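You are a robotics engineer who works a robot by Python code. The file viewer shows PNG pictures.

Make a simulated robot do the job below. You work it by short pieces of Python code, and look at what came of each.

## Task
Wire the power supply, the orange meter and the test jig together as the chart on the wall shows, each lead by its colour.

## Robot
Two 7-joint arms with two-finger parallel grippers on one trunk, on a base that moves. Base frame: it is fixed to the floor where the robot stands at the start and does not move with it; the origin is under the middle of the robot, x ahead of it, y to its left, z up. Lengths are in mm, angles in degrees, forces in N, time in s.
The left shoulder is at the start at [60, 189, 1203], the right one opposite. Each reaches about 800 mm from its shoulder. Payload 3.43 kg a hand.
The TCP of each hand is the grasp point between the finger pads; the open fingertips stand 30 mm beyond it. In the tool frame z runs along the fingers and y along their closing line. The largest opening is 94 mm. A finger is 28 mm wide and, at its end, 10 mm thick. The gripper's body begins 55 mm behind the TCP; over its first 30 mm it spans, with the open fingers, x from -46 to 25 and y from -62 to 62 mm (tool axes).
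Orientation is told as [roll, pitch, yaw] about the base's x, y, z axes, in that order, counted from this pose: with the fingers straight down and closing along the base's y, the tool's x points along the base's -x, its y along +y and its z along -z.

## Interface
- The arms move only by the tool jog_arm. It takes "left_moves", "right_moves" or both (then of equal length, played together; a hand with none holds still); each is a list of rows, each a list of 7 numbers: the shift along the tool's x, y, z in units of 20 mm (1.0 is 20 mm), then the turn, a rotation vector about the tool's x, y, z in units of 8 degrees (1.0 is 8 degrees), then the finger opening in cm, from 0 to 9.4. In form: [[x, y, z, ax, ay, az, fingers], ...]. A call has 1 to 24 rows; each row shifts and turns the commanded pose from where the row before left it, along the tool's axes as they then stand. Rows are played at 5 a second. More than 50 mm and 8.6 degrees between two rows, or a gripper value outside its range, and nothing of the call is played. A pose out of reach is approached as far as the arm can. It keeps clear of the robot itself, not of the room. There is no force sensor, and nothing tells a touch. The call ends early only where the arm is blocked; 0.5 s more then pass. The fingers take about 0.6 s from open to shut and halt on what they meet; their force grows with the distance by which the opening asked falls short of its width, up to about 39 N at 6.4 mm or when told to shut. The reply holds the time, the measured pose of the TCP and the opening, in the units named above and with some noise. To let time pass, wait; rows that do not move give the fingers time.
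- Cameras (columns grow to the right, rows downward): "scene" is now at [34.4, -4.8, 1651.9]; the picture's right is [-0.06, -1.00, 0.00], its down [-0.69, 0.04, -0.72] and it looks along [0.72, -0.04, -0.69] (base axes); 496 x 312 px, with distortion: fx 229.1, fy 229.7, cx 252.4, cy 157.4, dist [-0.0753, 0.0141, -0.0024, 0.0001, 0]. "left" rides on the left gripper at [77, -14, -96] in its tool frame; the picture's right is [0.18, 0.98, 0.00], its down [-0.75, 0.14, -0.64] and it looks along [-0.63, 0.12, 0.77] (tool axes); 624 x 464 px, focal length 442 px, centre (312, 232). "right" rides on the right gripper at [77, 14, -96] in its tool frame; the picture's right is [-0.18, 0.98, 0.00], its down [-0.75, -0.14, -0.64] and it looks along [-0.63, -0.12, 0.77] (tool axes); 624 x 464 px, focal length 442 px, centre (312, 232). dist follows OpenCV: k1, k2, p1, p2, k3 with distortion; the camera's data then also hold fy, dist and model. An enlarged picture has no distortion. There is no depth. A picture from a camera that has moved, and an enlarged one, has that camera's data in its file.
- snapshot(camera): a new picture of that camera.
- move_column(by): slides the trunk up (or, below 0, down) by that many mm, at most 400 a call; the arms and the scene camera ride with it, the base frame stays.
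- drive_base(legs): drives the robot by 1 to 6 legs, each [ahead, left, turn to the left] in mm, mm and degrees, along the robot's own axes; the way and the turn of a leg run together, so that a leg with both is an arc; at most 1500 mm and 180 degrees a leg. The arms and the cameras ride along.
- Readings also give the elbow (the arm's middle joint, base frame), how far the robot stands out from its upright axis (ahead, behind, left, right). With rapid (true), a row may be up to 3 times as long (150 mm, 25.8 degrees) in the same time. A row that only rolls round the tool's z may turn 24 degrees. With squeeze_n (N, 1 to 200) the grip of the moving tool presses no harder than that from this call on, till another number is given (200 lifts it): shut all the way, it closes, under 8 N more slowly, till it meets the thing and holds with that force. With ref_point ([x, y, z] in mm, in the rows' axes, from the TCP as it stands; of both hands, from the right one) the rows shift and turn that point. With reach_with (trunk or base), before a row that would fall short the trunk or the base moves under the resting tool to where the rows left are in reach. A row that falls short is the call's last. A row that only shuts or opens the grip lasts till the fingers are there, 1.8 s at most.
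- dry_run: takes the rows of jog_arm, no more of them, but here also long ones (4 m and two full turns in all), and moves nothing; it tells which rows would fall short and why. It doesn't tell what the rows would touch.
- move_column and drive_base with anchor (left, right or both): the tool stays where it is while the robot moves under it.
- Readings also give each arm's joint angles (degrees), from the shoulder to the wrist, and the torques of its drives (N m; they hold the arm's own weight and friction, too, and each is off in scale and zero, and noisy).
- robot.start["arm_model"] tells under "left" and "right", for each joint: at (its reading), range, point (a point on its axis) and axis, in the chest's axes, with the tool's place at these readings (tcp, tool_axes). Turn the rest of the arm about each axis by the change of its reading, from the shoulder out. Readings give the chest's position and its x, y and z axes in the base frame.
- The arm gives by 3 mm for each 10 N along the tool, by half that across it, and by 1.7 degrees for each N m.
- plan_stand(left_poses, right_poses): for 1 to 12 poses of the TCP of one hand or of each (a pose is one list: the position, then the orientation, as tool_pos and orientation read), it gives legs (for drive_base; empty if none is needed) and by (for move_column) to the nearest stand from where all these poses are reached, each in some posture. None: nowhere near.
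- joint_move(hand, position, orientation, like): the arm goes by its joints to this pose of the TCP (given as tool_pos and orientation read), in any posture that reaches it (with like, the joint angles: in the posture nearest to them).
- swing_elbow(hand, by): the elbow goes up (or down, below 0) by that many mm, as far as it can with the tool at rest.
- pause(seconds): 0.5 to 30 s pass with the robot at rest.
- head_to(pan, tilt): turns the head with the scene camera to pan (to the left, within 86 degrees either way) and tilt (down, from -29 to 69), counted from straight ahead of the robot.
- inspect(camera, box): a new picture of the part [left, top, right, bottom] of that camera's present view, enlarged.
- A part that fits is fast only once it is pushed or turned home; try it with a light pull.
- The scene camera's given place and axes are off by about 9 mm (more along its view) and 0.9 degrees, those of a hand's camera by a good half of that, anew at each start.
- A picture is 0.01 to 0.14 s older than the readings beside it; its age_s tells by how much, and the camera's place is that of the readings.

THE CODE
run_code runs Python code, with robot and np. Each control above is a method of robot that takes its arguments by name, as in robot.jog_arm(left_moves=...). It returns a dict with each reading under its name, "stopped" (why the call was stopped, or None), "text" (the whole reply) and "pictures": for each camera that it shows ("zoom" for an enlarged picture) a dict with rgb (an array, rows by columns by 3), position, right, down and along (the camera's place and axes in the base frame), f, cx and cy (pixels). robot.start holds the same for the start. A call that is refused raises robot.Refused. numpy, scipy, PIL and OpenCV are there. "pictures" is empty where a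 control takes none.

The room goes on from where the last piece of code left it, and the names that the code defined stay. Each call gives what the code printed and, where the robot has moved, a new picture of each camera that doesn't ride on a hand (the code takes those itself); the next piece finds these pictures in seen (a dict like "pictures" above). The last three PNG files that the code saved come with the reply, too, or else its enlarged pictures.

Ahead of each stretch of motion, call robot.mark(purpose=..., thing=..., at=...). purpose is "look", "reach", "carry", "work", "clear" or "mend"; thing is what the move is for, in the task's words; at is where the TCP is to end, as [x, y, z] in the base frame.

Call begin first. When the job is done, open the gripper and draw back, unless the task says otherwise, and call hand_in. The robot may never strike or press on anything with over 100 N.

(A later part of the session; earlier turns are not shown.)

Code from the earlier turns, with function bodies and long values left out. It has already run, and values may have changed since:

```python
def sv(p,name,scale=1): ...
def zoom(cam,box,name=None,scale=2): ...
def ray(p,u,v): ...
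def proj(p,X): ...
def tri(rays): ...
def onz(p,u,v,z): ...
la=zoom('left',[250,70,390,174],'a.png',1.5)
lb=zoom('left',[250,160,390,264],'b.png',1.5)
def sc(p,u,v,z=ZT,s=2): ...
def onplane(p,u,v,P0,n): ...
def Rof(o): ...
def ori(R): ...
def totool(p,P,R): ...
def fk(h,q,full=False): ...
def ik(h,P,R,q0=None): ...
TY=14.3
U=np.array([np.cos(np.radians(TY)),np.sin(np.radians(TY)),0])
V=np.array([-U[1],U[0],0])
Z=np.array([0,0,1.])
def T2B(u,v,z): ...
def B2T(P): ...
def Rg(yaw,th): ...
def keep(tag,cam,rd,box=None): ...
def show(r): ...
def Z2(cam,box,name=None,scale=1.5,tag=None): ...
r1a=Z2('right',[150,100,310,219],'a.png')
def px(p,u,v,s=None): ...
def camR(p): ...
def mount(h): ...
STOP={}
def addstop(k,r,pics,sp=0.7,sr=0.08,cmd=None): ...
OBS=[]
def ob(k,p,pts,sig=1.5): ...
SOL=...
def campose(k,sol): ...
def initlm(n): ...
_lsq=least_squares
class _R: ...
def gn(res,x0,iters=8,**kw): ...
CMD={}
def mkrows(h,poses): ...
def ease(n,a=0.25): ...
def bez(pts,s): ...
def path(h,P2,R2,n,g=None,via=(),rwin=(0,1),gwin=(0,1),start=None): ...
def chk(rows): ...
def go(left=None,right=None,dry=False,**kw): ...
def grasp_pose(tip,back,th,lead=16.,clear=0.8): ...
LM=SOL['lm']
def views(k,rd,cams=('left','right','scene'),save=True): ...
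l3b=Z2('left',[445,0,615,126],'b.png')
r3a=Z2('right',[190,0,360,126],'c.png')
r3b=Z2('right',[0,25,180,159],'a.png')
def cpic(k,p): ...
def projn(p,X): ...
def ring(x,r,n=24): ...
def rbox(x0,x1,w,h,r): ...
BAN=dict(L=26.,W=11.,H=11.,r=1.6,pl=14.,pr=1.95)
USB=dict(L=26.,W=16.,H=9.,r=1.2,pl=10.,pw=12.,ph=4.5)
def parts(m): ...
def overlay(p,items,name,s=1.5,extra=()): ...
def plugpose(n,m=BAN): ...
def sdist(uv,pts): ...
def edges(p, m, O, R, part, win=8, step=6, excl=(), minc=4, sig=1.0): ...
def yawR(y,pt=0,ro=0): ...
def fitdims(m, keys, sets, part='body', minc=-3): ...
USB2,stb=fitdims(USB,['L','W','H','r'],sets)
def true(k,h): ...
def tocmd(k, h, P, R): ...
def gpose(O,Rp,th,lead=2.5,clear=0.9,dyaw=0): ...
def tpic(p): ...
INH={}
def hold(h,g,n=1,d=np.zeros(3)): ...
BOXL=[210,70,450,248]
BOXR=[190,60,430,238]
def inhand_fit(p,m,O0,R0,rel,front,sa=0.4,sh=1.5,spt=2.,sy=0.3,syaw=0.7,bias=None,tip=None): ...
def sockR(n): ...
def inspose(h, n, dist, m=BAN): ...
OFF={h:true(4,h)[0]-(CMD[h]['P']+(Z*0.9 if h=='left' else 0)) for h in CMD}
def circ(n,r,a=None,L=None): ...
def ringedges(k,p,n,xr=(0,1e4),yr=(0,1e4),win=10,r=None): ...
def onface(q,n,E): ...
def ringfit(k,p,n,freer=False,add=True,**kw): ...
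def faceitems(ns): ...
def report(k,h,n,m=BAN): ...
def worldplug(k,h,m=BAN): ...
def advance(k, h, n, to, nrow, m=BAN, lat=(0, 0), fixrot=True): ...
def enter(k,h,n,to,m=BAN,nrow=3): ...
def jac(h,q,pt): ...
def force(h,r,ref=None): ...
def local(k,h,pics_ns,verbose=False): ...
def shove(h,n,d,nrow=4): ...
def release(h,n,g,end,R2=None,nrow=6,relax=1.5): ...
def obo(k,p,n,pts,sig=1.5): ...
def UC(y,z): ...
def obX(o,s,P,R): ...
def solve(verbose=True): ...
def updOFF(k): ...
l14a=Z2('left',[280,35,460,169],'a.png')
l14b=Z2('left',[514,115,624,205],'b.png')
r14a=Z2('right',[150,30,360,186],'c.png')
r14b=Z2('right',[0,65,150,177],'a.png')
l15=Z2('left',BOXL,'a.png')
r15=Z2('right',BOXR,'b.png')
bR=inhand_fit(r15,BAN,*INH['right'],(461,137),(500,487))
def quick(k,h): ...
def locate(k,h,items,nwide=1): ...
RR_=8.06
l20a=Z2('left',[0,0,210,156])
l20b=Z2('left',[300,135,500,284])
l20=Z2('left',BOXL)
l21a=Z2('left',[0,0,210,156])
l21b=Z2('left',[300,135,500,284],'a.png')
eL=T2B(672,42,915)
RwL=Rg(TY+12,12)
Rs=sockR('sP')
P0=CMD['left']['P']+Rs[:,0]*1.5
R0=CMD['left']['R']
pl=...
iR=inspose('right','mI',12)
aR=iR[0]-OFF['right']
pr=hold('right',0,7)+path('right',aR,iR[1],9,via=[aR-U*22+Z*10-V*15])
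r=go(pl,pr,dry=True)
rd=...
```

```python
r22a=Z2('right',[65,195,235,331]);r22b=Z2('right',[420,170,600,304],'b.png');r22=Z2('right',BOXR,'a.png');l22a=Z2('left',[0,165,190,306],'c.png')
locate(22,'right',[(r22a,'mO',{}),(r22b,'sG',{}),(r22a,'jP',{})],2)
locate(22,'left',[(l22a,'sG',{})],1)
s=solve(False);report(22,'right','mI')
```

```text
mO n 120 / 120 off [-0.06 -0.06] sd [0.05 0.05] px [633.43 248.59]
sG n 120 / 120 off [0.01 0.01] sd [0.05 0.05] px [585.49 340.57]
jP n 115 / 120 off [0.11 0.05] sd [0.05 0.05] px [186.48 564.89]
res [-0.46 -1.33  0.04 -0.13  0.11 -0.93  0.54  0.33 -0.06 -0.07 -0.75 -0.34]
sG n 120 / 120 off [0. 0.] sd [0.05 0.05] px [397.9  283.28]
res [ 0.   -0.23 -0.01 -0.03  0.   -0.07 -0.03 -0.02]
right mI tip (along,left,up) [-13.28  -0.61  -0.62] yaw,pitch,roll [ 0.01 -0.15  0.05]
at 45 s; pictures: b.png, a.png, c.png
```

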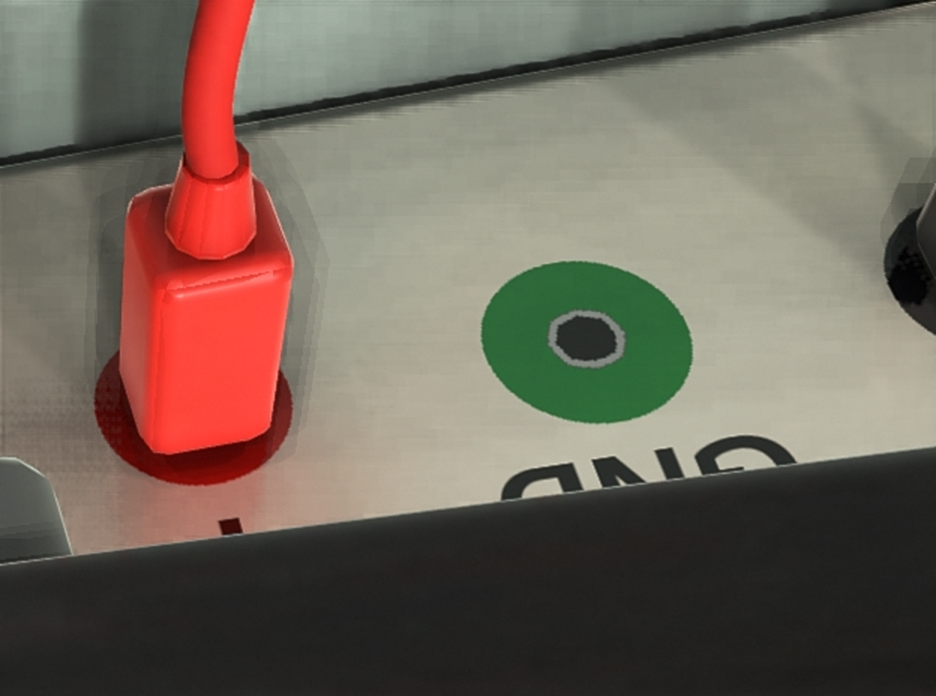

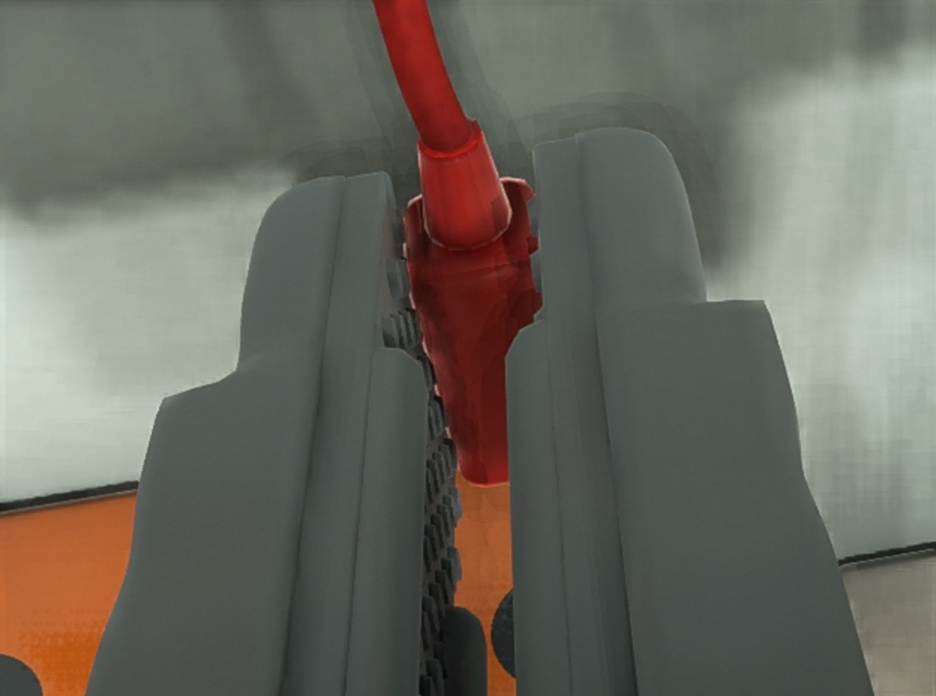

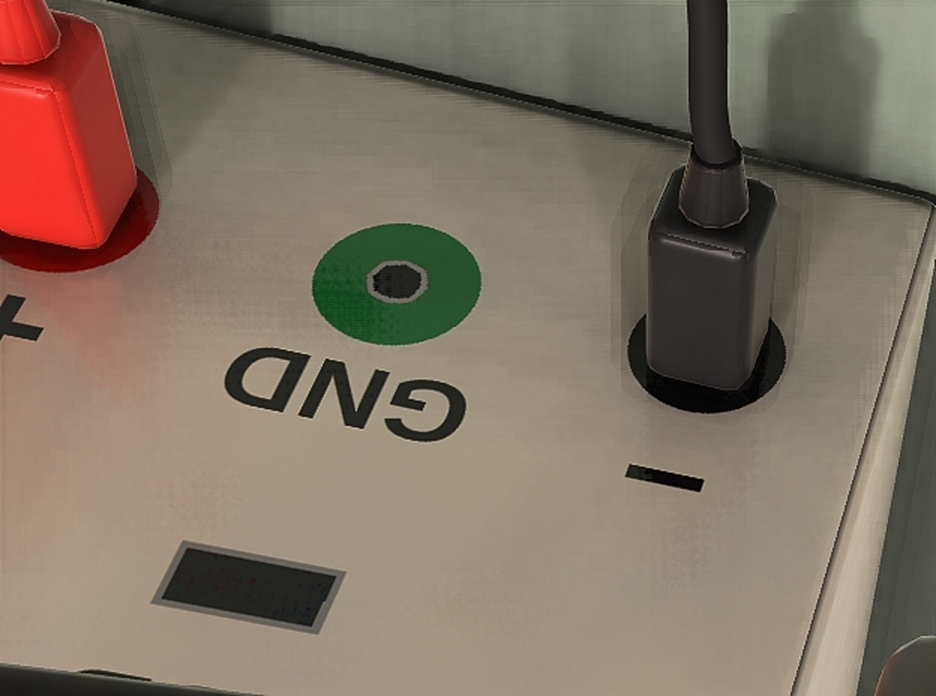

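```python
INH['right']=inhand_fit(r22,BAN,*INH['right'],(448,135),(492,485.5),bias=bR,spt=0.3,sa=0.3,sh=0.5)
obo(22,l22a,'sU',[(UC(-1,-1),(183,541)),(UC(1,-1),(347,572)),(UC(1,1),(319,634)),(UC(-1,1),(151,603))])
TQREF={h:np.array(rd[h+'_joint torques']) for h in CMD}
robot.mark(purpose='carry',thing='red lead',at=inspose('right','mI',1)[0].round(1).tolist())
rd=go(right=advance(22,'right','mI',-1.3,5,lat=(0,-0.3)))
V23=views(23,rd,save=False)
r23a=Z2('right',[55,175,235,320]);r23b=Z2('right',[420,150,620,299]);r23=Z2('right',BOXR)
locate(23,'right',[(r23a,'mO',{}),(r23b,'sG',{}),(r23a,'jP',{})],2);report(23,'right','mI');force('right',rd)
overlay(cpic(23,r23),[worldplug(23,'right')],'a.png',extra=faceitems(['mI']))
```

```text
shift [-0.03 -0.01  0.01 -0.01  0.03] res [ 0.06  0.11  0.12 -0.09  0.02  0.1  -0.11  0.11]
right mI tip (along,left,up) [-13.3   -0.62  -0.6 ] yaw,pitch,roll [ 0.01 -0.12  0.05]
left [669.68  43.44 917.8 ] [-0.3, -12.0, 26.2] 17.7 [3.2, 38.8, -0.8, 118.7, -8.9, 11.4, 17.5]
right [ 733.02 -121.42  876.9 ] [0.2, -14.6, 15.9] 9.9 [-29.9, 49.2, 17.6, 73.0, -14.5, 27.8, 40.2]
t 46.7 stopped None chest [241.1, -117.0, 1126.3]
  meas-cmd left [-2.32  1.44  2.8 ] [-0.26 -0.13 -0.16]
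  meas-cmd right [-2.16  0.01  0.31] [ 0.11  0.3  -0.02]
mO n 120 / 120 off [ 0.01 -0.02] sd [0.05 0.05] px [564.55 241.59]
sG n 120 / 120 off [ 0.01 -0.04] sd [0.05 0.05] px [542.04 318.17]
jP n 120 / 120 off [0.02 0.05] sd [0.05 0.05] px [141.42 569.08]
res [ 0.37 -0.65  1.33  0.52  0.09 -0.47 -0.09  0.21  0.09  0.28 -0.09 -0.35]
right mI tip (along,left,up) [-0.37  0.86 -0.18] yaw,pitch,roll [-0.02 -0.21 -0.02]
right push (fwd,left,up) N [ 0.55 -0.03 -0.32] res [ 0.01 -0.11  0.01  0.14 -0.01 -0.01 -0.01]
at 47 s; pictures: scene, a.png
```

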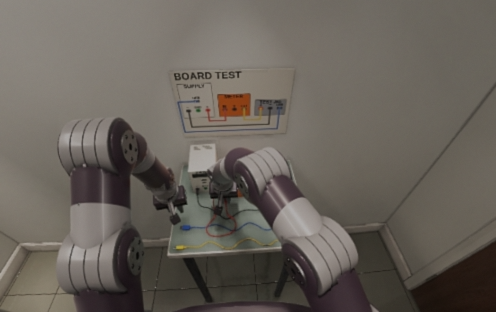

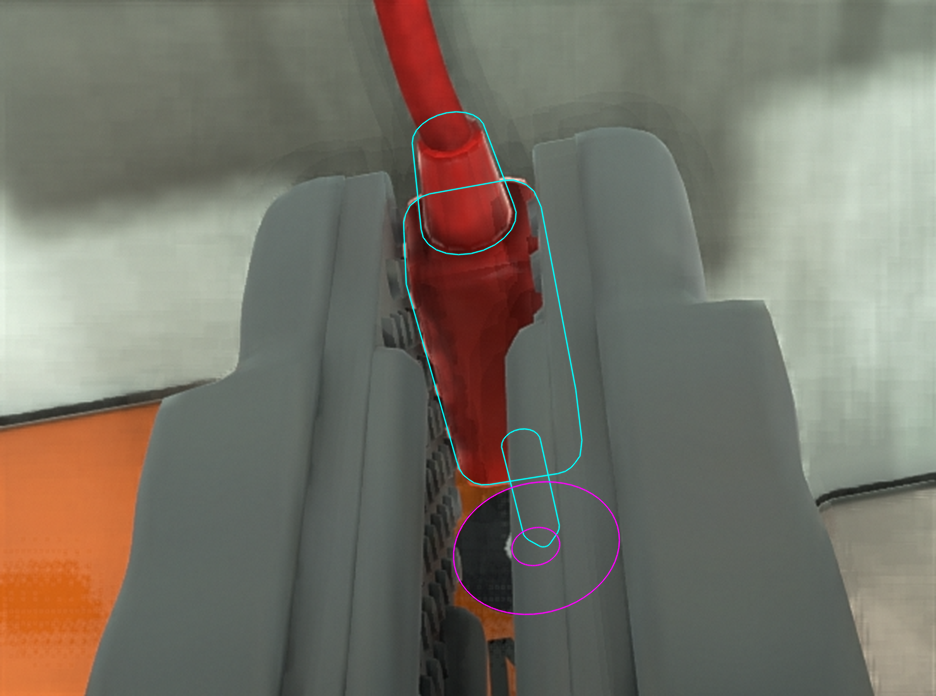

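```python
robot.mark(purpose='work',thing='red lead',at=inspose('right','mI',-14)[0].round(1).tolist())
p=enter(23,'right','mI',4);p=[(a-Z*0.2+V*0.15,b,c) for a,b,c in p]
rd=go(right=p)
V24=views(24,rd,save=False)
r24a=Z2('right',[50,165,235,315]);r24b=Z2('right',[420,140,620,289]);r24=Z2('right',BOXR)
locate(24,'right',[(r24a,'mO',{}),(r24b,'sG',{}),(r24a,'jP',{})],2);report(24,'right','mI');force('right',rd)
overlay(cpic(24,r24),[worldplug(24,'right')],'a.png',extra=faceitems(['mI']))
```

```text
right mI tip (along,left,up) [-0.37  0.86 -0.18] yaw,pitch,roll [-0.02 -0.21 -0.02]
left [669.58  43.46 917.8 ] [-0.3, -12.0, 26.2] 17.7 [3.2, 38.9, -0.8, 118.6, -8.9, 11.4, 17.5]
right [ 736.17 -121.6   877.1 ] [0.3, -14.6, 16.0] 9.9 [-29.6, 49.7, 17.2, 72.3, -13.9, 28.3, 39.3]
t 47.9 stopped None chest [240.9, -117.0, 1126.3]
  meas-cmd left [-2.42  1.46  2.8 ] [-0.26 -0.13 -0.16]
  meas-cmd right [-3.4   0.41  0.53] [0.21 0.33 0.1 ]
mO n 120 / 120 off [-0.03 -0.03] sd [0.05 0.05] px [561.   251.64]
sG n 120 / 120 off [ 0.   -0.01] sd [0.05 0.05] px [555.38 337.37]
jP n 120 / 120 off [0.04 0.03] sd [0.05 0.05] px [148.26 578.22]
res [ 0.3   0.03  0.77  0.1  -0.03 -0.34  0.23  0.19  0.01  0.08 -0.26 -0.16]
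right mI tip (along,left,up) [3.01 0.28 0.25] yaw,pitch,roll [ 0.06 -0.25  0.06]
right push (fwd,left,up) N [ 1.16 -0.14  0.37] res [ 0.33  0.4  -0.44 -0.07  0.07  0.02 -0.06]
at 48 s; pictures: scene, a.png
```

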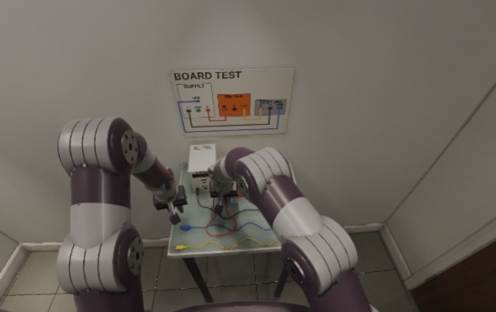

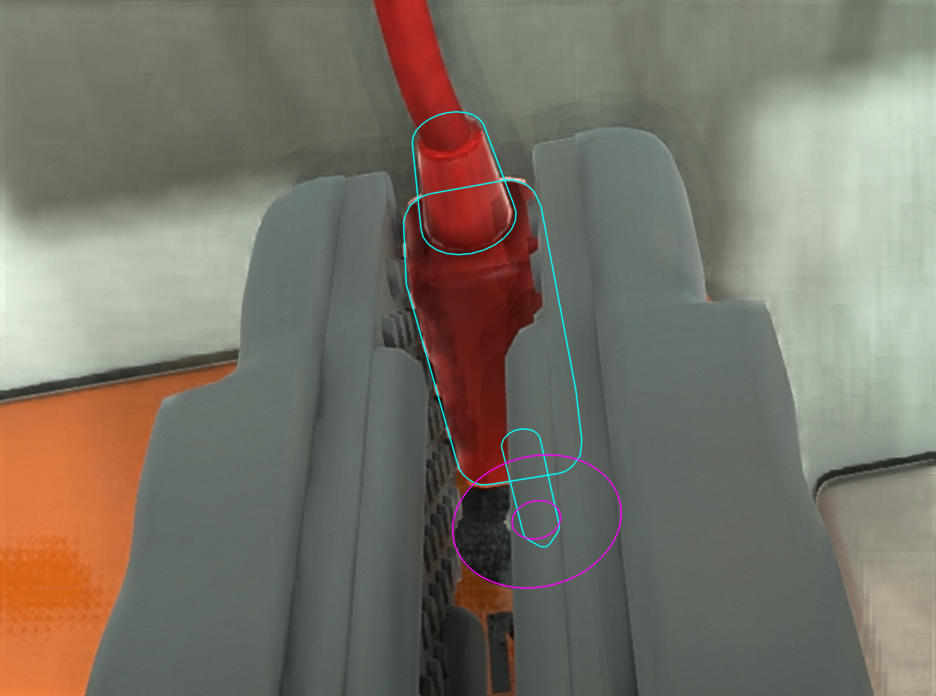

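```python
rd=go(right=shove('right','mI',[17.5,-0.2,-0.1],6))
V25=views(25,rd,save=False)
r25a=Z2('right',[40,145,235,300]);r25b=Z2('right',[420,120,624,272]);r25=Z2('right',BOXR)
locate(25,'right',[(r25a,'mO',{}),(r25b,'sG',{}),(r25a,'jP',{})],2);report(25,'right','mI');force('right',rd)
overlay(cpic(25,r25),[worldplug(25,'right')],'a.png',extra=faceitems(['mI']))
```

```text
left [669.99  43.46 917.5 ] [-0.3, -12.0, 26.2] 17.7 [3.1, 39.1, -0.8, 118.4, -8.8, 11.6, 17.4]
right [ 750.1  -120.82  879.2 ] [0.1, -14.0, 15.9] 9.9 [-28.7, 53.2, 14.9, 68.1, -11.6, 31.6, 36.1]
t 49.3 stopped None chest [238.8, -116.8, 1126.1]
  meas-cmd left [-2.01  1.46  2.5 ] [-0.26 -0.13 -0.16]
  meas-cmd right [-6.98  0.88  2.73] [-0.14  0.85 -0.05]
mO n 29 / 29 off [1.17 0.9 ] sd [0.11 0.09] px [516.96 244.94]
sG n 120 / 120 off [ 0.03 -0.16] sd [0.05 0.05] px [574.91 331.6 ]
jP n 65 / 65 off [-0.86 -0.31] sd [0.06 0.05] px [ 90.51 590.96]
res [ -0.02  -1.25   0.05   1.32  -0.16   0.46 -10.36  -5.04   0.11   0.97   1.86   0.9 ]
right mI tip (along,left,up) [16.09  0.93  0.22] yaw,pitch,roll [ 0.15 -0.76  0.05]
right push (fwd,left,up) N [12.18 -3.12 -0.93] res [-0.6  -0.47  0.16  0.57 -0.15 -0.03 -0.1 ]
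at 49 s; pictures: scene, a.png
```

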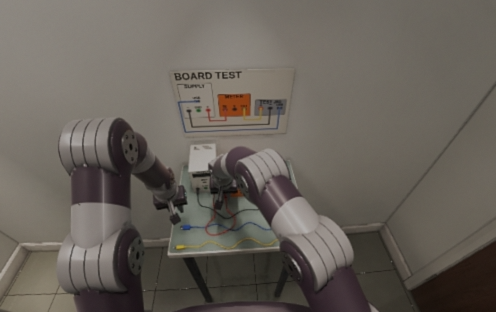

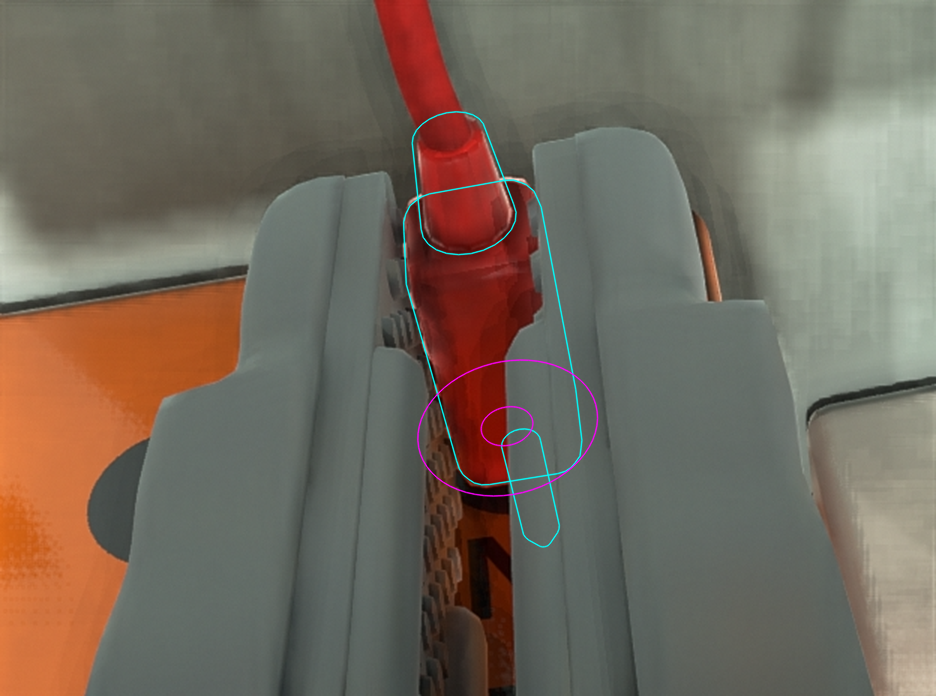

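```python
OBS[:]=[o for o in OBS if not(o['k'][0]==25 and o['n'][0]=='m')]
locate(25,'right',[(r25b,'sG',{}),(r25a,'jP',{})],2)
LM0={k:v.copy() for k,v in LM.items()}
def refit_dev(k,items,dev,verbose=True,prior=(4,4,2)):
    # slide and turn one device on the table so that its rings fit
    names={'m':['mI','mV','mO'],'j':['jP','jM','jU'],'s':['sM','sG','sP','sU']}[dev];base={n:LM[n].copy() for n in names};c=base[names[1]];x=np.zeros(3)
    def put(x):
        for n in names: LM[n]=c+yawR(x[2])@(base[n]-c)+x[0]*U+x[1]*V
    for win in(30,12,5,4):
        put(x);E=[]
        for p,n,kw in items:
            if win>12 and kw.get('late'): continue
            E.append((cpic(k,p),n,ringedges(k,p,n,win=min(win,kw.get('win',99)),**{a:b for a,b in kw.items() if a in('xr','yr')})))
        def res(x):
            put(x);return np.concatenate([(np.linalg.norm(onface(q,n,e),axis=1)-RR_)/0.1 for q,n,e in E if len(e)]+[x/np.array(prior)*5])
        r=_lsq(res,x,loss='cauchy' if win<20 else 'soft_l1',f_scale=1.5);x=r.x
    put(x)
    if verbose: print(dev,'moved (u,v,deg)',x,'pts',[len(e) for _,_,e in E],'median',np.median(np.abs(r.fun)))
    return x
r25c=Z2('right',[190,130,350,249])
refit_dev(25,[(r25a,'mO',{}),(r25c,'mV',dict(xr=(0,190))),(r25c,'mI',dict(xr=(720,735),yr=(385,500),late=1,win=8))],'m')
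report(25,'right','mI')
overlay(cpic(25,r25c),[worldplug(25,'right')],'a.png',extra=faceitems(['mI','mV']));overlay(cpic(25,r25a),[],'b.png',extra=faceitems(['mO','mV','jP']));sv(V25['right'],'c.png',1.5)
```

```text
sG n 120 / 120 off [ 0.01 -0.02] sd [0.05 0.05] px [574.86 331.62]
jP n 120 / 120 off [0.02 0.03] sd [0.05 0.05] px [ 90.15 591.1 ]
res [ 0.34 -0.72 -0.04  0.28  0.09 -0.41 -0.06  0.18 -0.05 -0.17]
m moved (u,v,deg) [ 2.06  1.17 -1.33] pts [120, 38, 0] median 0.34312647189668866
right mI tip (along,left,up) [13.57  0.36  0.13] yaw,pitch,roll [ 1.4  -0.8  -0.03]
at 49 s; pictures: a.png, b.png, c.png
```

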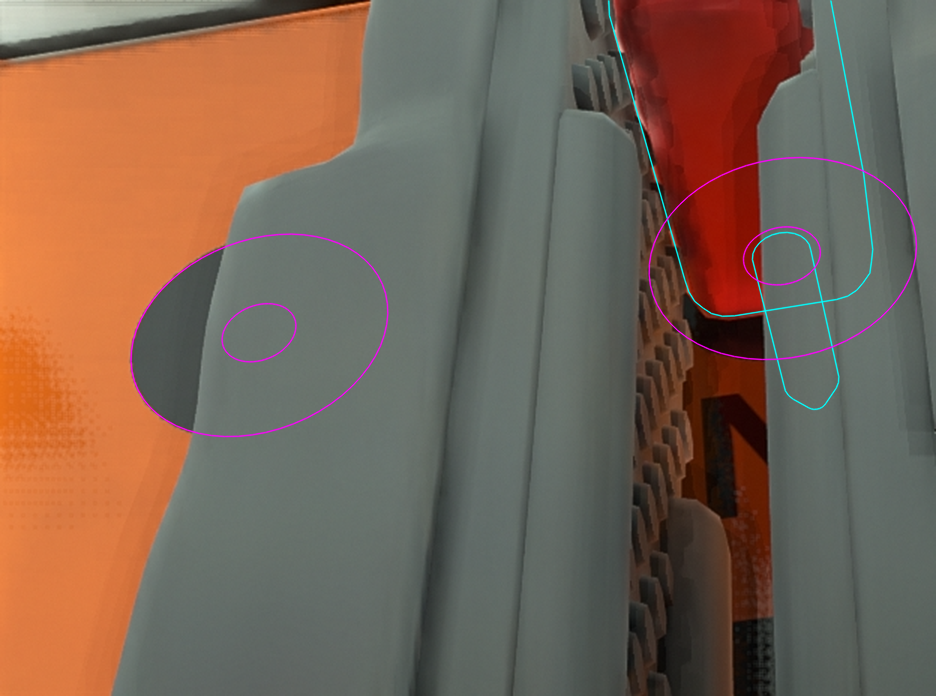

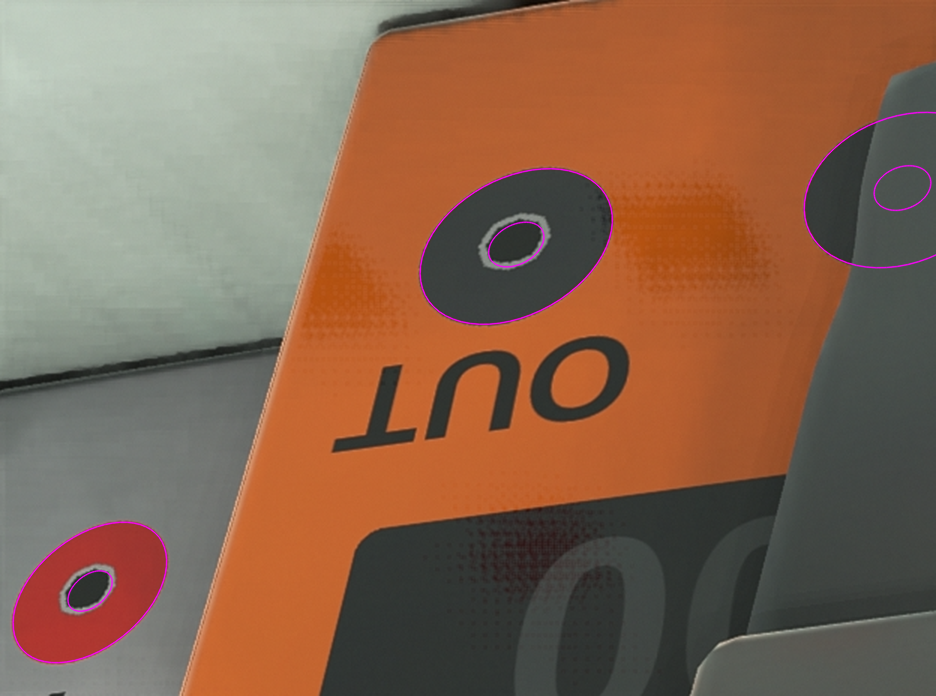

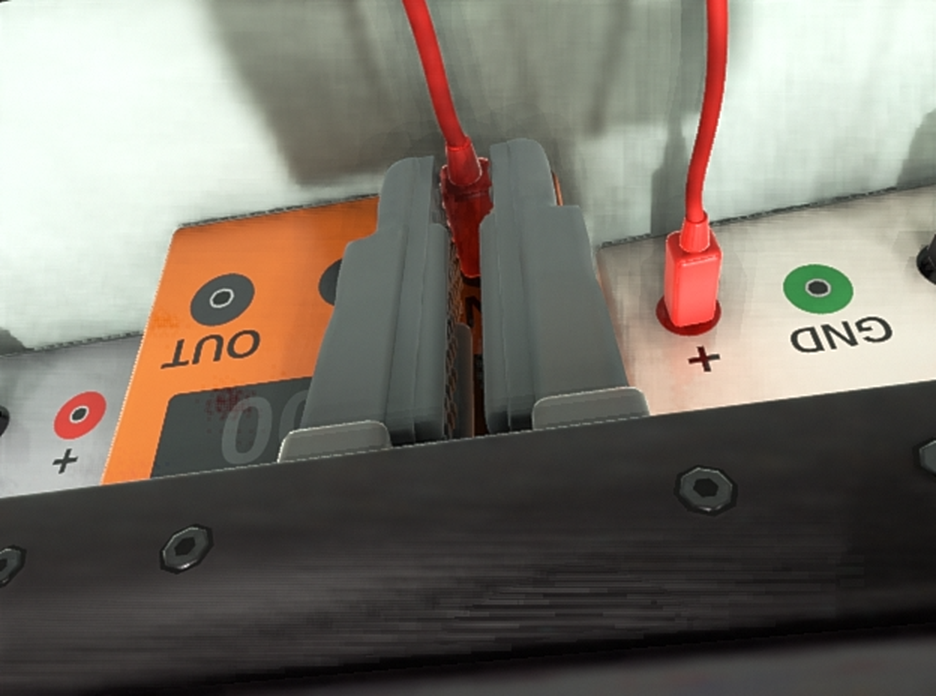

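```python
rd=go(right=shove('right','mI',[-6.0,0.3,0],3))
V26=views(26,rd,save=False)
r26a=Z2('right',[40,145,235,300]);r26b=Z2('right',[420,120,624,272]);r26c=Z2('right',[190,130,350,249])
locate(26,'right',[(r26b,'sG',{}),(r26a,'jP',{})],2)
refit_dev(26,[(r26a,'mO',{}),(r26c,'mV',dict(xr=(0,190)))],'m')
report(26,'right','mI');force('right',rd)
overlay(cpic(26,r26c),[worldplug(26,'right')],'a.png',extra=faceitems(['mI','mV']))
```

```text
left [670.45  42.83 917.2 ] [-0.3, -12.0, 26.2] 17.7 [3.1, 38.9, -0.8, 118.5, -8.9, 11.5, 17.5]
right [ 750.07 -120.91  878.9 ] [0.2, -14.7, 16.0] 9.9 [-28.8, 52.2, 15.7, 69.2, -12.6, 30.1, 37.1]
t 50.1 stopped None chest [241.2, -116.5, 1126.3]
  meas-cmd left [-1.55  0.83  2.2 ] [-0.26 -0.13 -0.16]
  meas-cmd right [-1.    0.52  2.43] [0.14 0.21 0.08]
sG n 120 / 120 off [0.01 0.  ] sd [0.05 0.05] px [572.79 326.42]
jP n 120 / 120 off [-0.    0.01] sd [0.05 0.05] px [ 85.2  587.82]
res [ 0.15 -0.39 -0.59  0.03  0.07 -0.1  -0.08  0.    0.02 -0.07]
m moved (u,v,deg) [ 0.32  0.07 -0.12] pts [120, 39] median 0.3237741575191144
right mI tip (along,left,up) [13.55  0.37  0.19] yaw,pitch,roll [ 1.65 -0.16  0.11]
right push (fwd,left,up) N [ 0.96 -2.92  0.71] res [-0.29 -0.21  0.12  0.2  -0.07 -0.01 -0.02]
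at 50 s; pictures: scene, a.png
```

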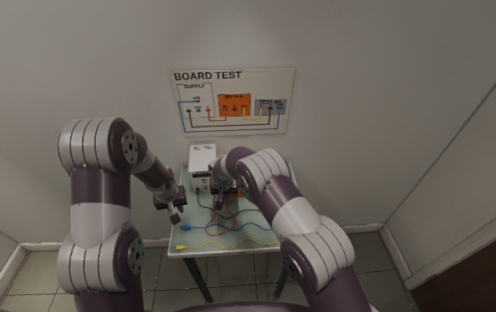

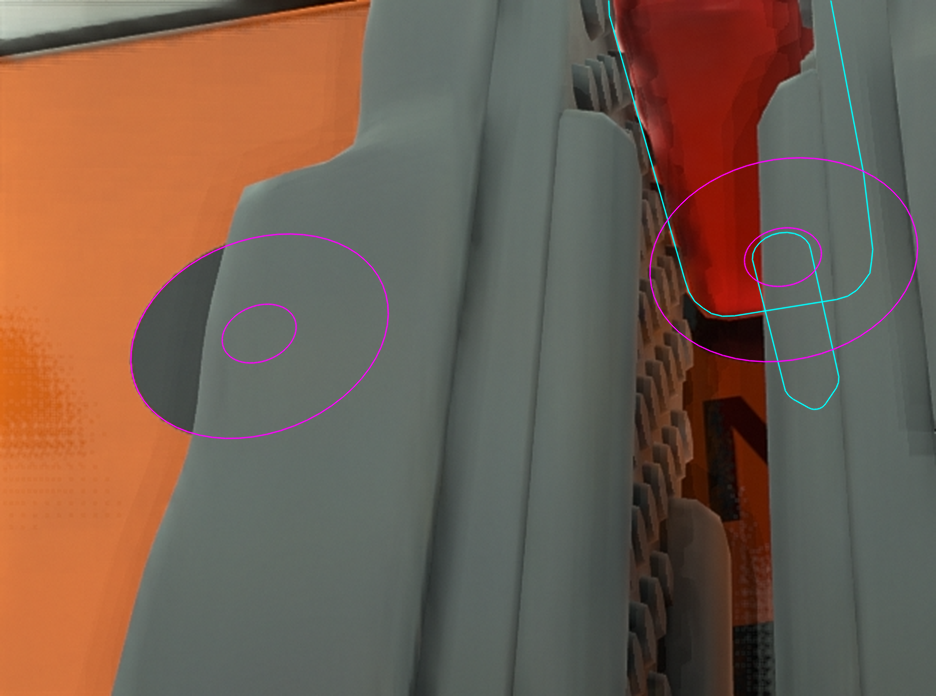

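```python
rd=go(right=shove('right','mI',[-1.6,0.5,0],2))
V27=views(27,rd,save=False)
r27a=Z2('right',[40,145,235,300]);r27b=Z2('right',[420,120,624,272]);r27c=Z2('right',[190,130,350,249])
locate(27,'right',[(r27b,'sG',{}),(r27a,'jP',{})],2)
refit_dev(27,[(r27a,'mO',{}),(r27c,'mV',dict(xr=(0,190)))],'m')
report(27,'right','mI');force('right',rd)
overlay(cpic(27,r27c),[worldplug(27,'right')],'a.png',extra=faceitems(['mI','mV']))
```

```text
left [670.81  42.63 917.1 ] [-0.3, -12.0, 26.2] 17.7 [3.1, 38.8, -0.8, 118.7, -8.9, 11.4, 17.5]
right [ 749.95 -120.99  878.7 ] [0.4, -15.0, 16.0] 9.9 [-28.9, 51.7, 16.0, 69.7, -13.1, 29.5, 37.7]
t 50.6 stopped None chest [241.4, -116.6, 1126.5]
  meas-cmd left [-1.19  0.63  2.1 ] [-0.26 -0.13 -0.16]
  meas-cmd right [ 0.48 -0.04  2.23] [ 0.41 -0.03  0.13]
sG n 120 / 120 off [ 0.   -0.01] sd [0.05 0.05] px [572.18 325.06]
jP n 120 / 120 off [-0.01 -0.01] sd [0.05 0.05] px [ 85.7 587.4]
res [ 0.57  0.26  0.42  0.04 -0.07  0.05 -0.01  0.06  0.05  0.04]
m moved (u,v,deg) [-0.06 -0.03  0.03] pts [120, 39] median 0.33281436091488814
right mI tip (along,left,up) [13.57  0.34  0.21] yaw,pitch,roll [1.64 0.16 0.16]
right push (fwd,left,up) N [-4.29 -2.67  1.82] res [-0.   -0.1   0.19 -0.11 -0.01  0.01 -0.04]
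at 51 s; pictures: scene, a.png
```

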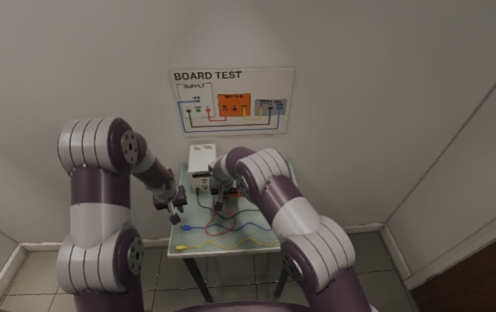

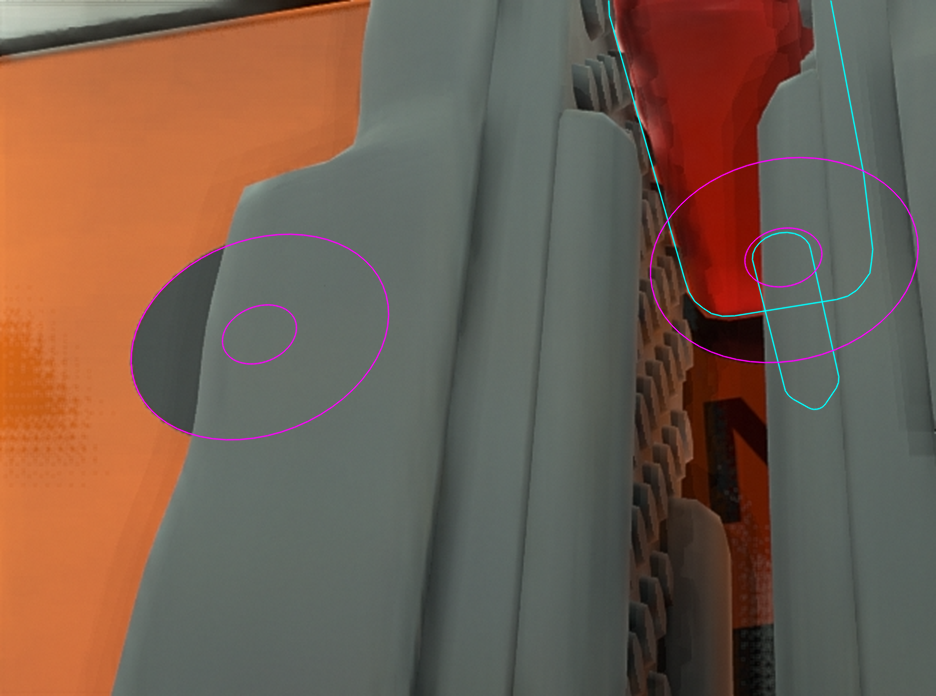

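```python
OBS[:]=[o for o in OBS if o['k'][0] not in(25,26,27)]
PLUG={'BL':(stb['BL'][:3].copy(),yawR(stb['BL'][3])),'BR':(stb['BR'][:3].copy(),yawR(stb['BR'][3]))}
for n in PLUG:
    O,R=PLUG[n];PLUG[n]=(LM[n+'b']+R[:,0]*(USB['L']+8),R)
PLUG['BR']=(PLUG['BR'][0]+V*1.2,PLUG['BR'][1])
gL=gpose(*PLUG['BL'],12);gR=gpose(*PLUG['BR'],12)
print(B2T(gL[0]),ori(gL[1]),B2T(gR[0]),ori(gR[1]))
aL=gL[0]+Z*28-OFF['left'];aR=gR[0]+Z*28-OFF['right']
Rs=sockR('mI');P0=CMD['right']['P']+Rs[:,0]*1.2;R0=CMD['right']['R']
pr=[(P0,R0,2.5)]*2+path('right',aR,gR[1],19,via=[P0+Z*75-U*20,aR+Z*55+V*60+U*20,aR+Z*30],start=(P0,R0,2.5),rwin=(0.15,0.97))
pl=hold('left',1.8,7)+[(a,b,2.5) for a,b,c in path('left',aL,gL[1],14,via=[aL+Z*30],rwin=(0,0.97))]
for a,b in zip(pl,pr): print(B2T(a[0]),round(ori(a[1])[2]-TY),B2T(b[0]),round(ori(b[1])[2]-TY))
r=go(pl,pr,dry=True)
if 'every row' in r['text'] and max(chk(mkrows('left',pl))[1],chk(mkrows('right',pr))[1])<8.5:
    robot.mark(purpose='reach',thing='blue lead',at=gR[0].round(1).tolist())
    rd=go(pl,pr)
    V28=views(28,rd)
    s28=Z2('scene',[172,160,302,242],'s.png',2)
```

```text
[641.87  11.14 853.49] [ -0.   -12.   103.91] [ 638.27 -366.06  853.49] [  0.   -12.   -75.94]
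[672.  42. 915.] 12 [ 750.67 -120.94  876.47] 2
[672.  42. 915.] 12 [ 750.67 -120.94  876.47] 2
[672.  42. 915.] 12 [ 750.06 -121.    878.66] 2
[672.  42. 915.] 12 [ 748.05 -121.88  884.87] 2
[672.  42. 915.] 12 [ 744.12 -125.49  894.09] 2
[672.  42. 915.] 12 [ 737.6  -134.48  904.8 ] 2
[672.  42. 915.] 12 [ 727.97 -151.31  915.1 ] -2
[671.22  41.17 914.83] 13 [ 716.72 -173.96  922.41] -10
[668.94  38.77 914.25] 16 [ 705.01 -199.69  926.5 ] -18
[665.35  34.98 913.12] 22 [ 693.36 -226.8   927.87] -26
[660.93  30.31 911.24] 29 [ 682.22 -253.86  926.97] -34
[656.86  26.02 908.86] 37 [ 671.97 -279.62  924.2 ] -42
[653.32  22.28 906.06] 44 [ 662.89 -303.07  919.92] -49
[650.3   19.09 902.82] 52 [ 655.21 -323.41  914.45] -57
[647.81  16.46 899.16] 60 [ 649.06 -340.06  908.05] -65
[645.84  14.38 895.06] 67 [ 644.51 -352.66  900.93] -73
[644.4   12.86 890.53] 75 [ 641.68 -360.69  893.75] -80
[643.5   11.92 885.75] 82 [ 640.39 -364.41  887.87] -86
[643.15  11.55 881.96] 88 [ 639.93 -365.75  883.55] -90
[643.07  11.46 879.57] 90 [ 639.83 -366.05  880.91] -90
[643.07  11.46 878.76] 90 [ 639.82 -366.07  880.03] -90
[(np.float64(6.695465316167354), np.float64(7.620449247019496)), (np.float64(29.544306636643206), np.float64(7.8690942250808))]
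every row is in reach
left [643.36  11.03 879.9 ] [0.0, -12.2, 103.7] 24.7 [-7.0, 40.0, 11.6, 106.7, -28.9, 25.9, 123.2]
right [ 638.86 -365.73  881.  ] [0.1, -12.1, -75.9] 24.6 [-6.3, 28.8, 31.5, 95.0, -26.1, 28.3, 119.8]
t 55.8 stopped None chest [241.1, -117.3, 1126.9]
  meas-cmd left [ 0.29 -0.43  1.14] [ 0.19  0.05 -0.21]
  meas-cmd right [-0.96  0.34  0.97] [-0.07 -0.12  0.06]
at 56 s; pictures: scene, l.png, r.png, s.png
```

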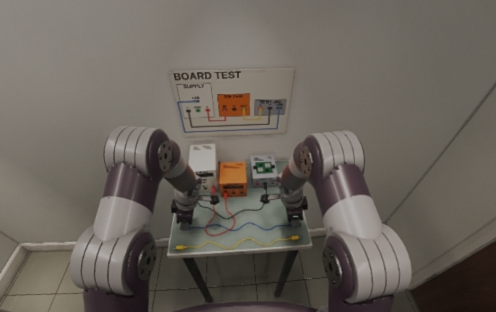

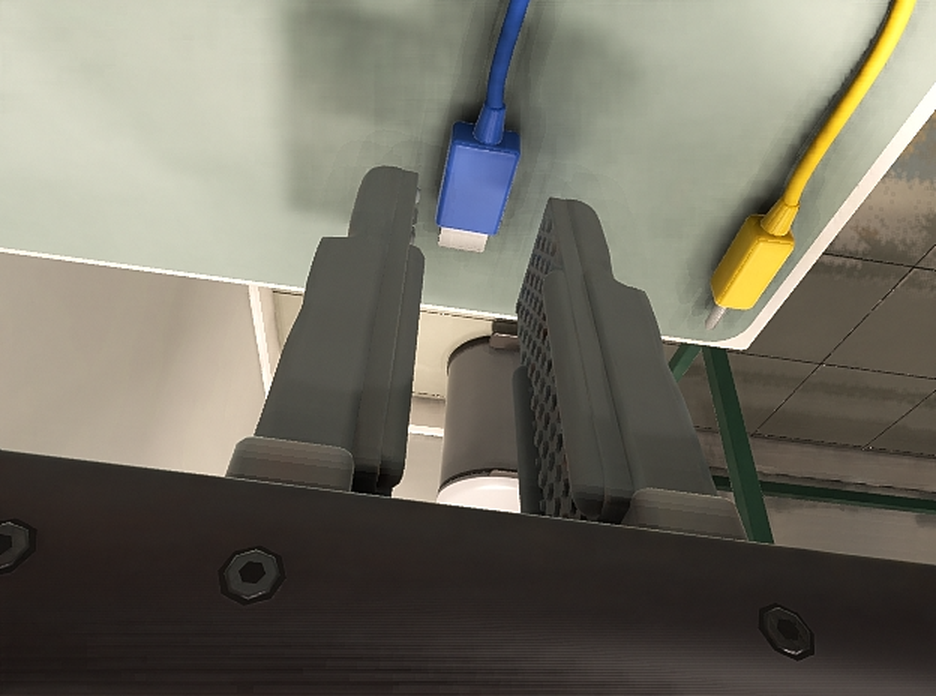

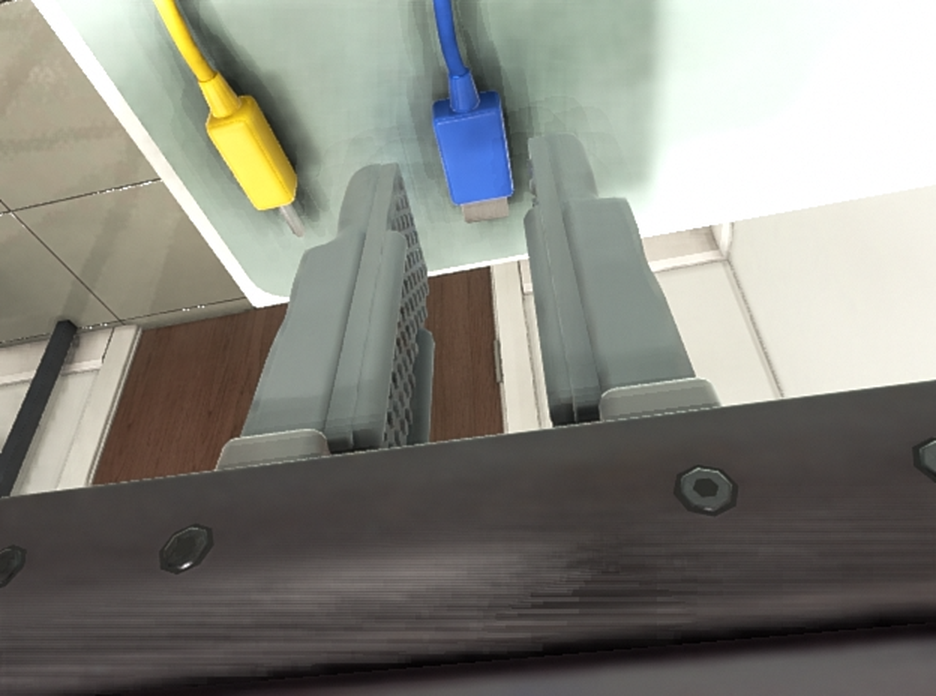

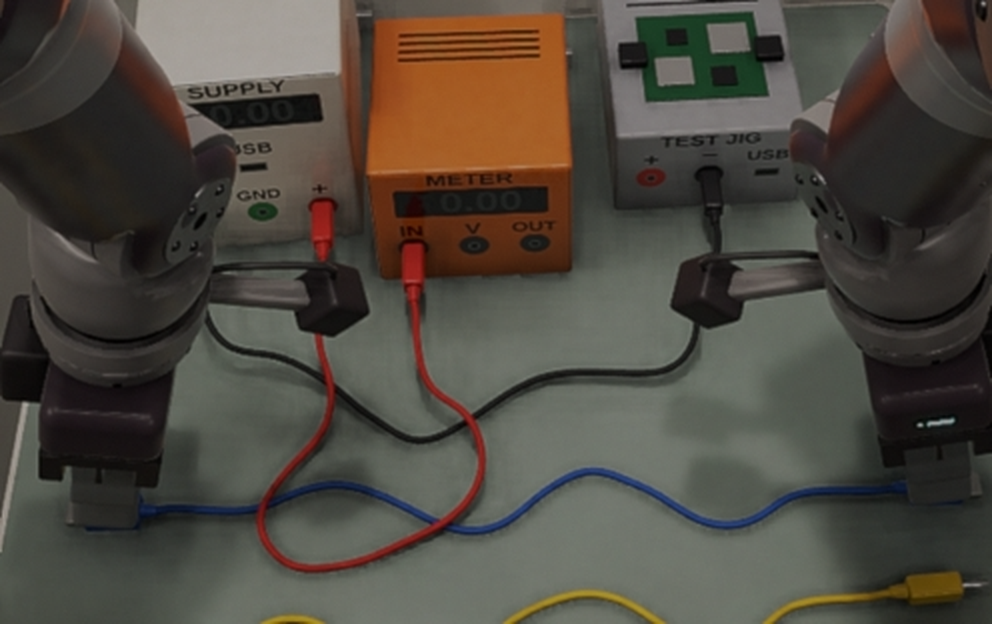

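```python
l28a=Z2('left',[240,55,400,174]);l28b=Z2('left',[440,120,580,224]);r28a=Z2('right',[240,35,400,154]);r28b=Z2('right',[85,35,255,161])
sets={'YR':(*plugpose('YR'),[cpic(14,r14b),cpic(3,r3b),cpic(1,r1a)]),'YL':(*plugpose('YL'),[cpic(14,l14b),cpic(0,la)]),'RL':(*plugpose('RL'),[cpic(14,l14a),cpic(15,l15),cpic(3,l3b)]),'RR':(*plugpose('RR'),[cpic(14,r14a),cpic(15,r15),cpic(3,r3a)])}
BAN2,st=fitdims(BAN,['L','W','H','r'],sets)
sets={'BL':(*PLUG['BL'],[cpic(14,l14a),cpic(3,l3b),cpic(0,lb)]),'BR':(PLUG['BR'][0]-V*1.2,PLUG['BR'][1],[cpic(14,r14a),cpic(3,r3b),cpic(1,r1a)])}
USB2,stb=fitdims(USB,['L','W','H','r'],sets)
for n in('YL','YR'): PLUG[n]=(st[n][:3].copy(),yawR(st[n][3]));print(n,B2T(st[n][:3]),st[n][3]-TY,B2T(plugpose(n)[0]))
for n in('BL','BR'): PLUG[n]=(stb[n][:3].copy(),yawR(stb[n][3]));print(n,B2T(stb[n][:3]),stb[n][3]-TY)
MOD={'BL':USB2,'BR':USB2,'YL':BAN2,'YR':BAN2}
def fitstop(k,h,items):
    # items: (pic,name,sigma of the plug's place); fits the stop's pose and the plugs' places on the table
    key=(k,h);S=STOP[key];base={n:PLUG[n] for _,n,_ in items};x=np.r_[SOL['pose'].get(key,np.zeros(6)),np.zeros(3*len(items))]
    def put(x):
        SOL['pose'][key]=x[:6]
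        for j,(p,n,sg) in enumerate(items): d=x[6+3*j:9+3*j];PLUG[n]=(base[n][0]+d[0]*U+d[1]*V,yawR(d[2])@base[n][1])
    X={n:parts(MOD[n])['body'] for n in base}
    for win in(30,14,6,3):
        put(x);E=[edges(cpic(k,p),MOD[n],*PLUG[n],'body',win=win,excl=['rel'],minc=-3) for p,n,_ in items]
        def res(x):
            put(x);o=[x[:6]/np.array([S['sp']]*3+[S['sr']]*3)]
            for j,(p,n,sg) in enumerate(items):
                o.append(sdist(projn(cpic(k,p),PLUG[n][0]+X[n]@PLUG[n][1].T),E[j])/1.0);o.append(x[6+3*j:9+3*j]/[sg,sg,sg*1.5])
            return np.concatenate(o)
        r=_lsq(res,x,loss='soft_l1',f_scale=1.0,x_scale='jac');x=r.x
    put(x);print(h,'pose',x[:6],'plugs',x[6:],[len(e) for e in E],'med',np.median(np.abs(r.fun)))
fitstop(28,'left',[(l28a,'BL',2.),(l28b,'YL',0.15)]);fitstop(28,'right',[(r28a,'BR',2.),(r28b,'YR',0.15)])
overlay(cpic(28,l28a),[(MOD['BL'],*PLUG['BL'])],'a.png');overlay(cpic(28,r28a),[(MOD['BR'],*PLUG['BR'])],'b.png');overlay(cpic(28,r28b),[(MOD['YR'],*PLUG['YR'])],'c.png')
```

```text
{'L': 25.94, 'W': 11.09, 'H': 11.21, 'r': 2.56} 0.3280419648400539 [120, 53, 66, 138, 73, 96, 72, 101, 79, 73, 99]
{'L': 25.77, 'W': 15.98, 'H': 9.34, 'r': 1.89} 0.27591943849586187 [117, 121, 70, 94, 101, 67]
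YL [565.88  42.21 825.9 ] 92.72746005229227 [565.65  43.56 825.85]
YR [ 588.24 -377.95  827.5 ] -87.03813348271612 [ 586.76 -379.01  825.91]
BL [642.35  33.44 824.78] 89.47227695695736
BR [ 638.32 -389.53  824.8 ] -90.33002828225423
left pose [-1.9  -1.53  0.36  0.07 -1.18 -0.  ] plugs [-1.31 -0.14  0.87  0.04  0.02  0.12] [101, 114] med 0.5997918004703138
right pose [-0.5   0.15  0.29  0.02 -0.06 -0.  ] plugs [ 0.26 -0.03 -0.33  0.02 -0.01  0.  ] [113, 109] med 0.3122595062055815
at 56 s; pictures: a.png, b.png, c.png
```

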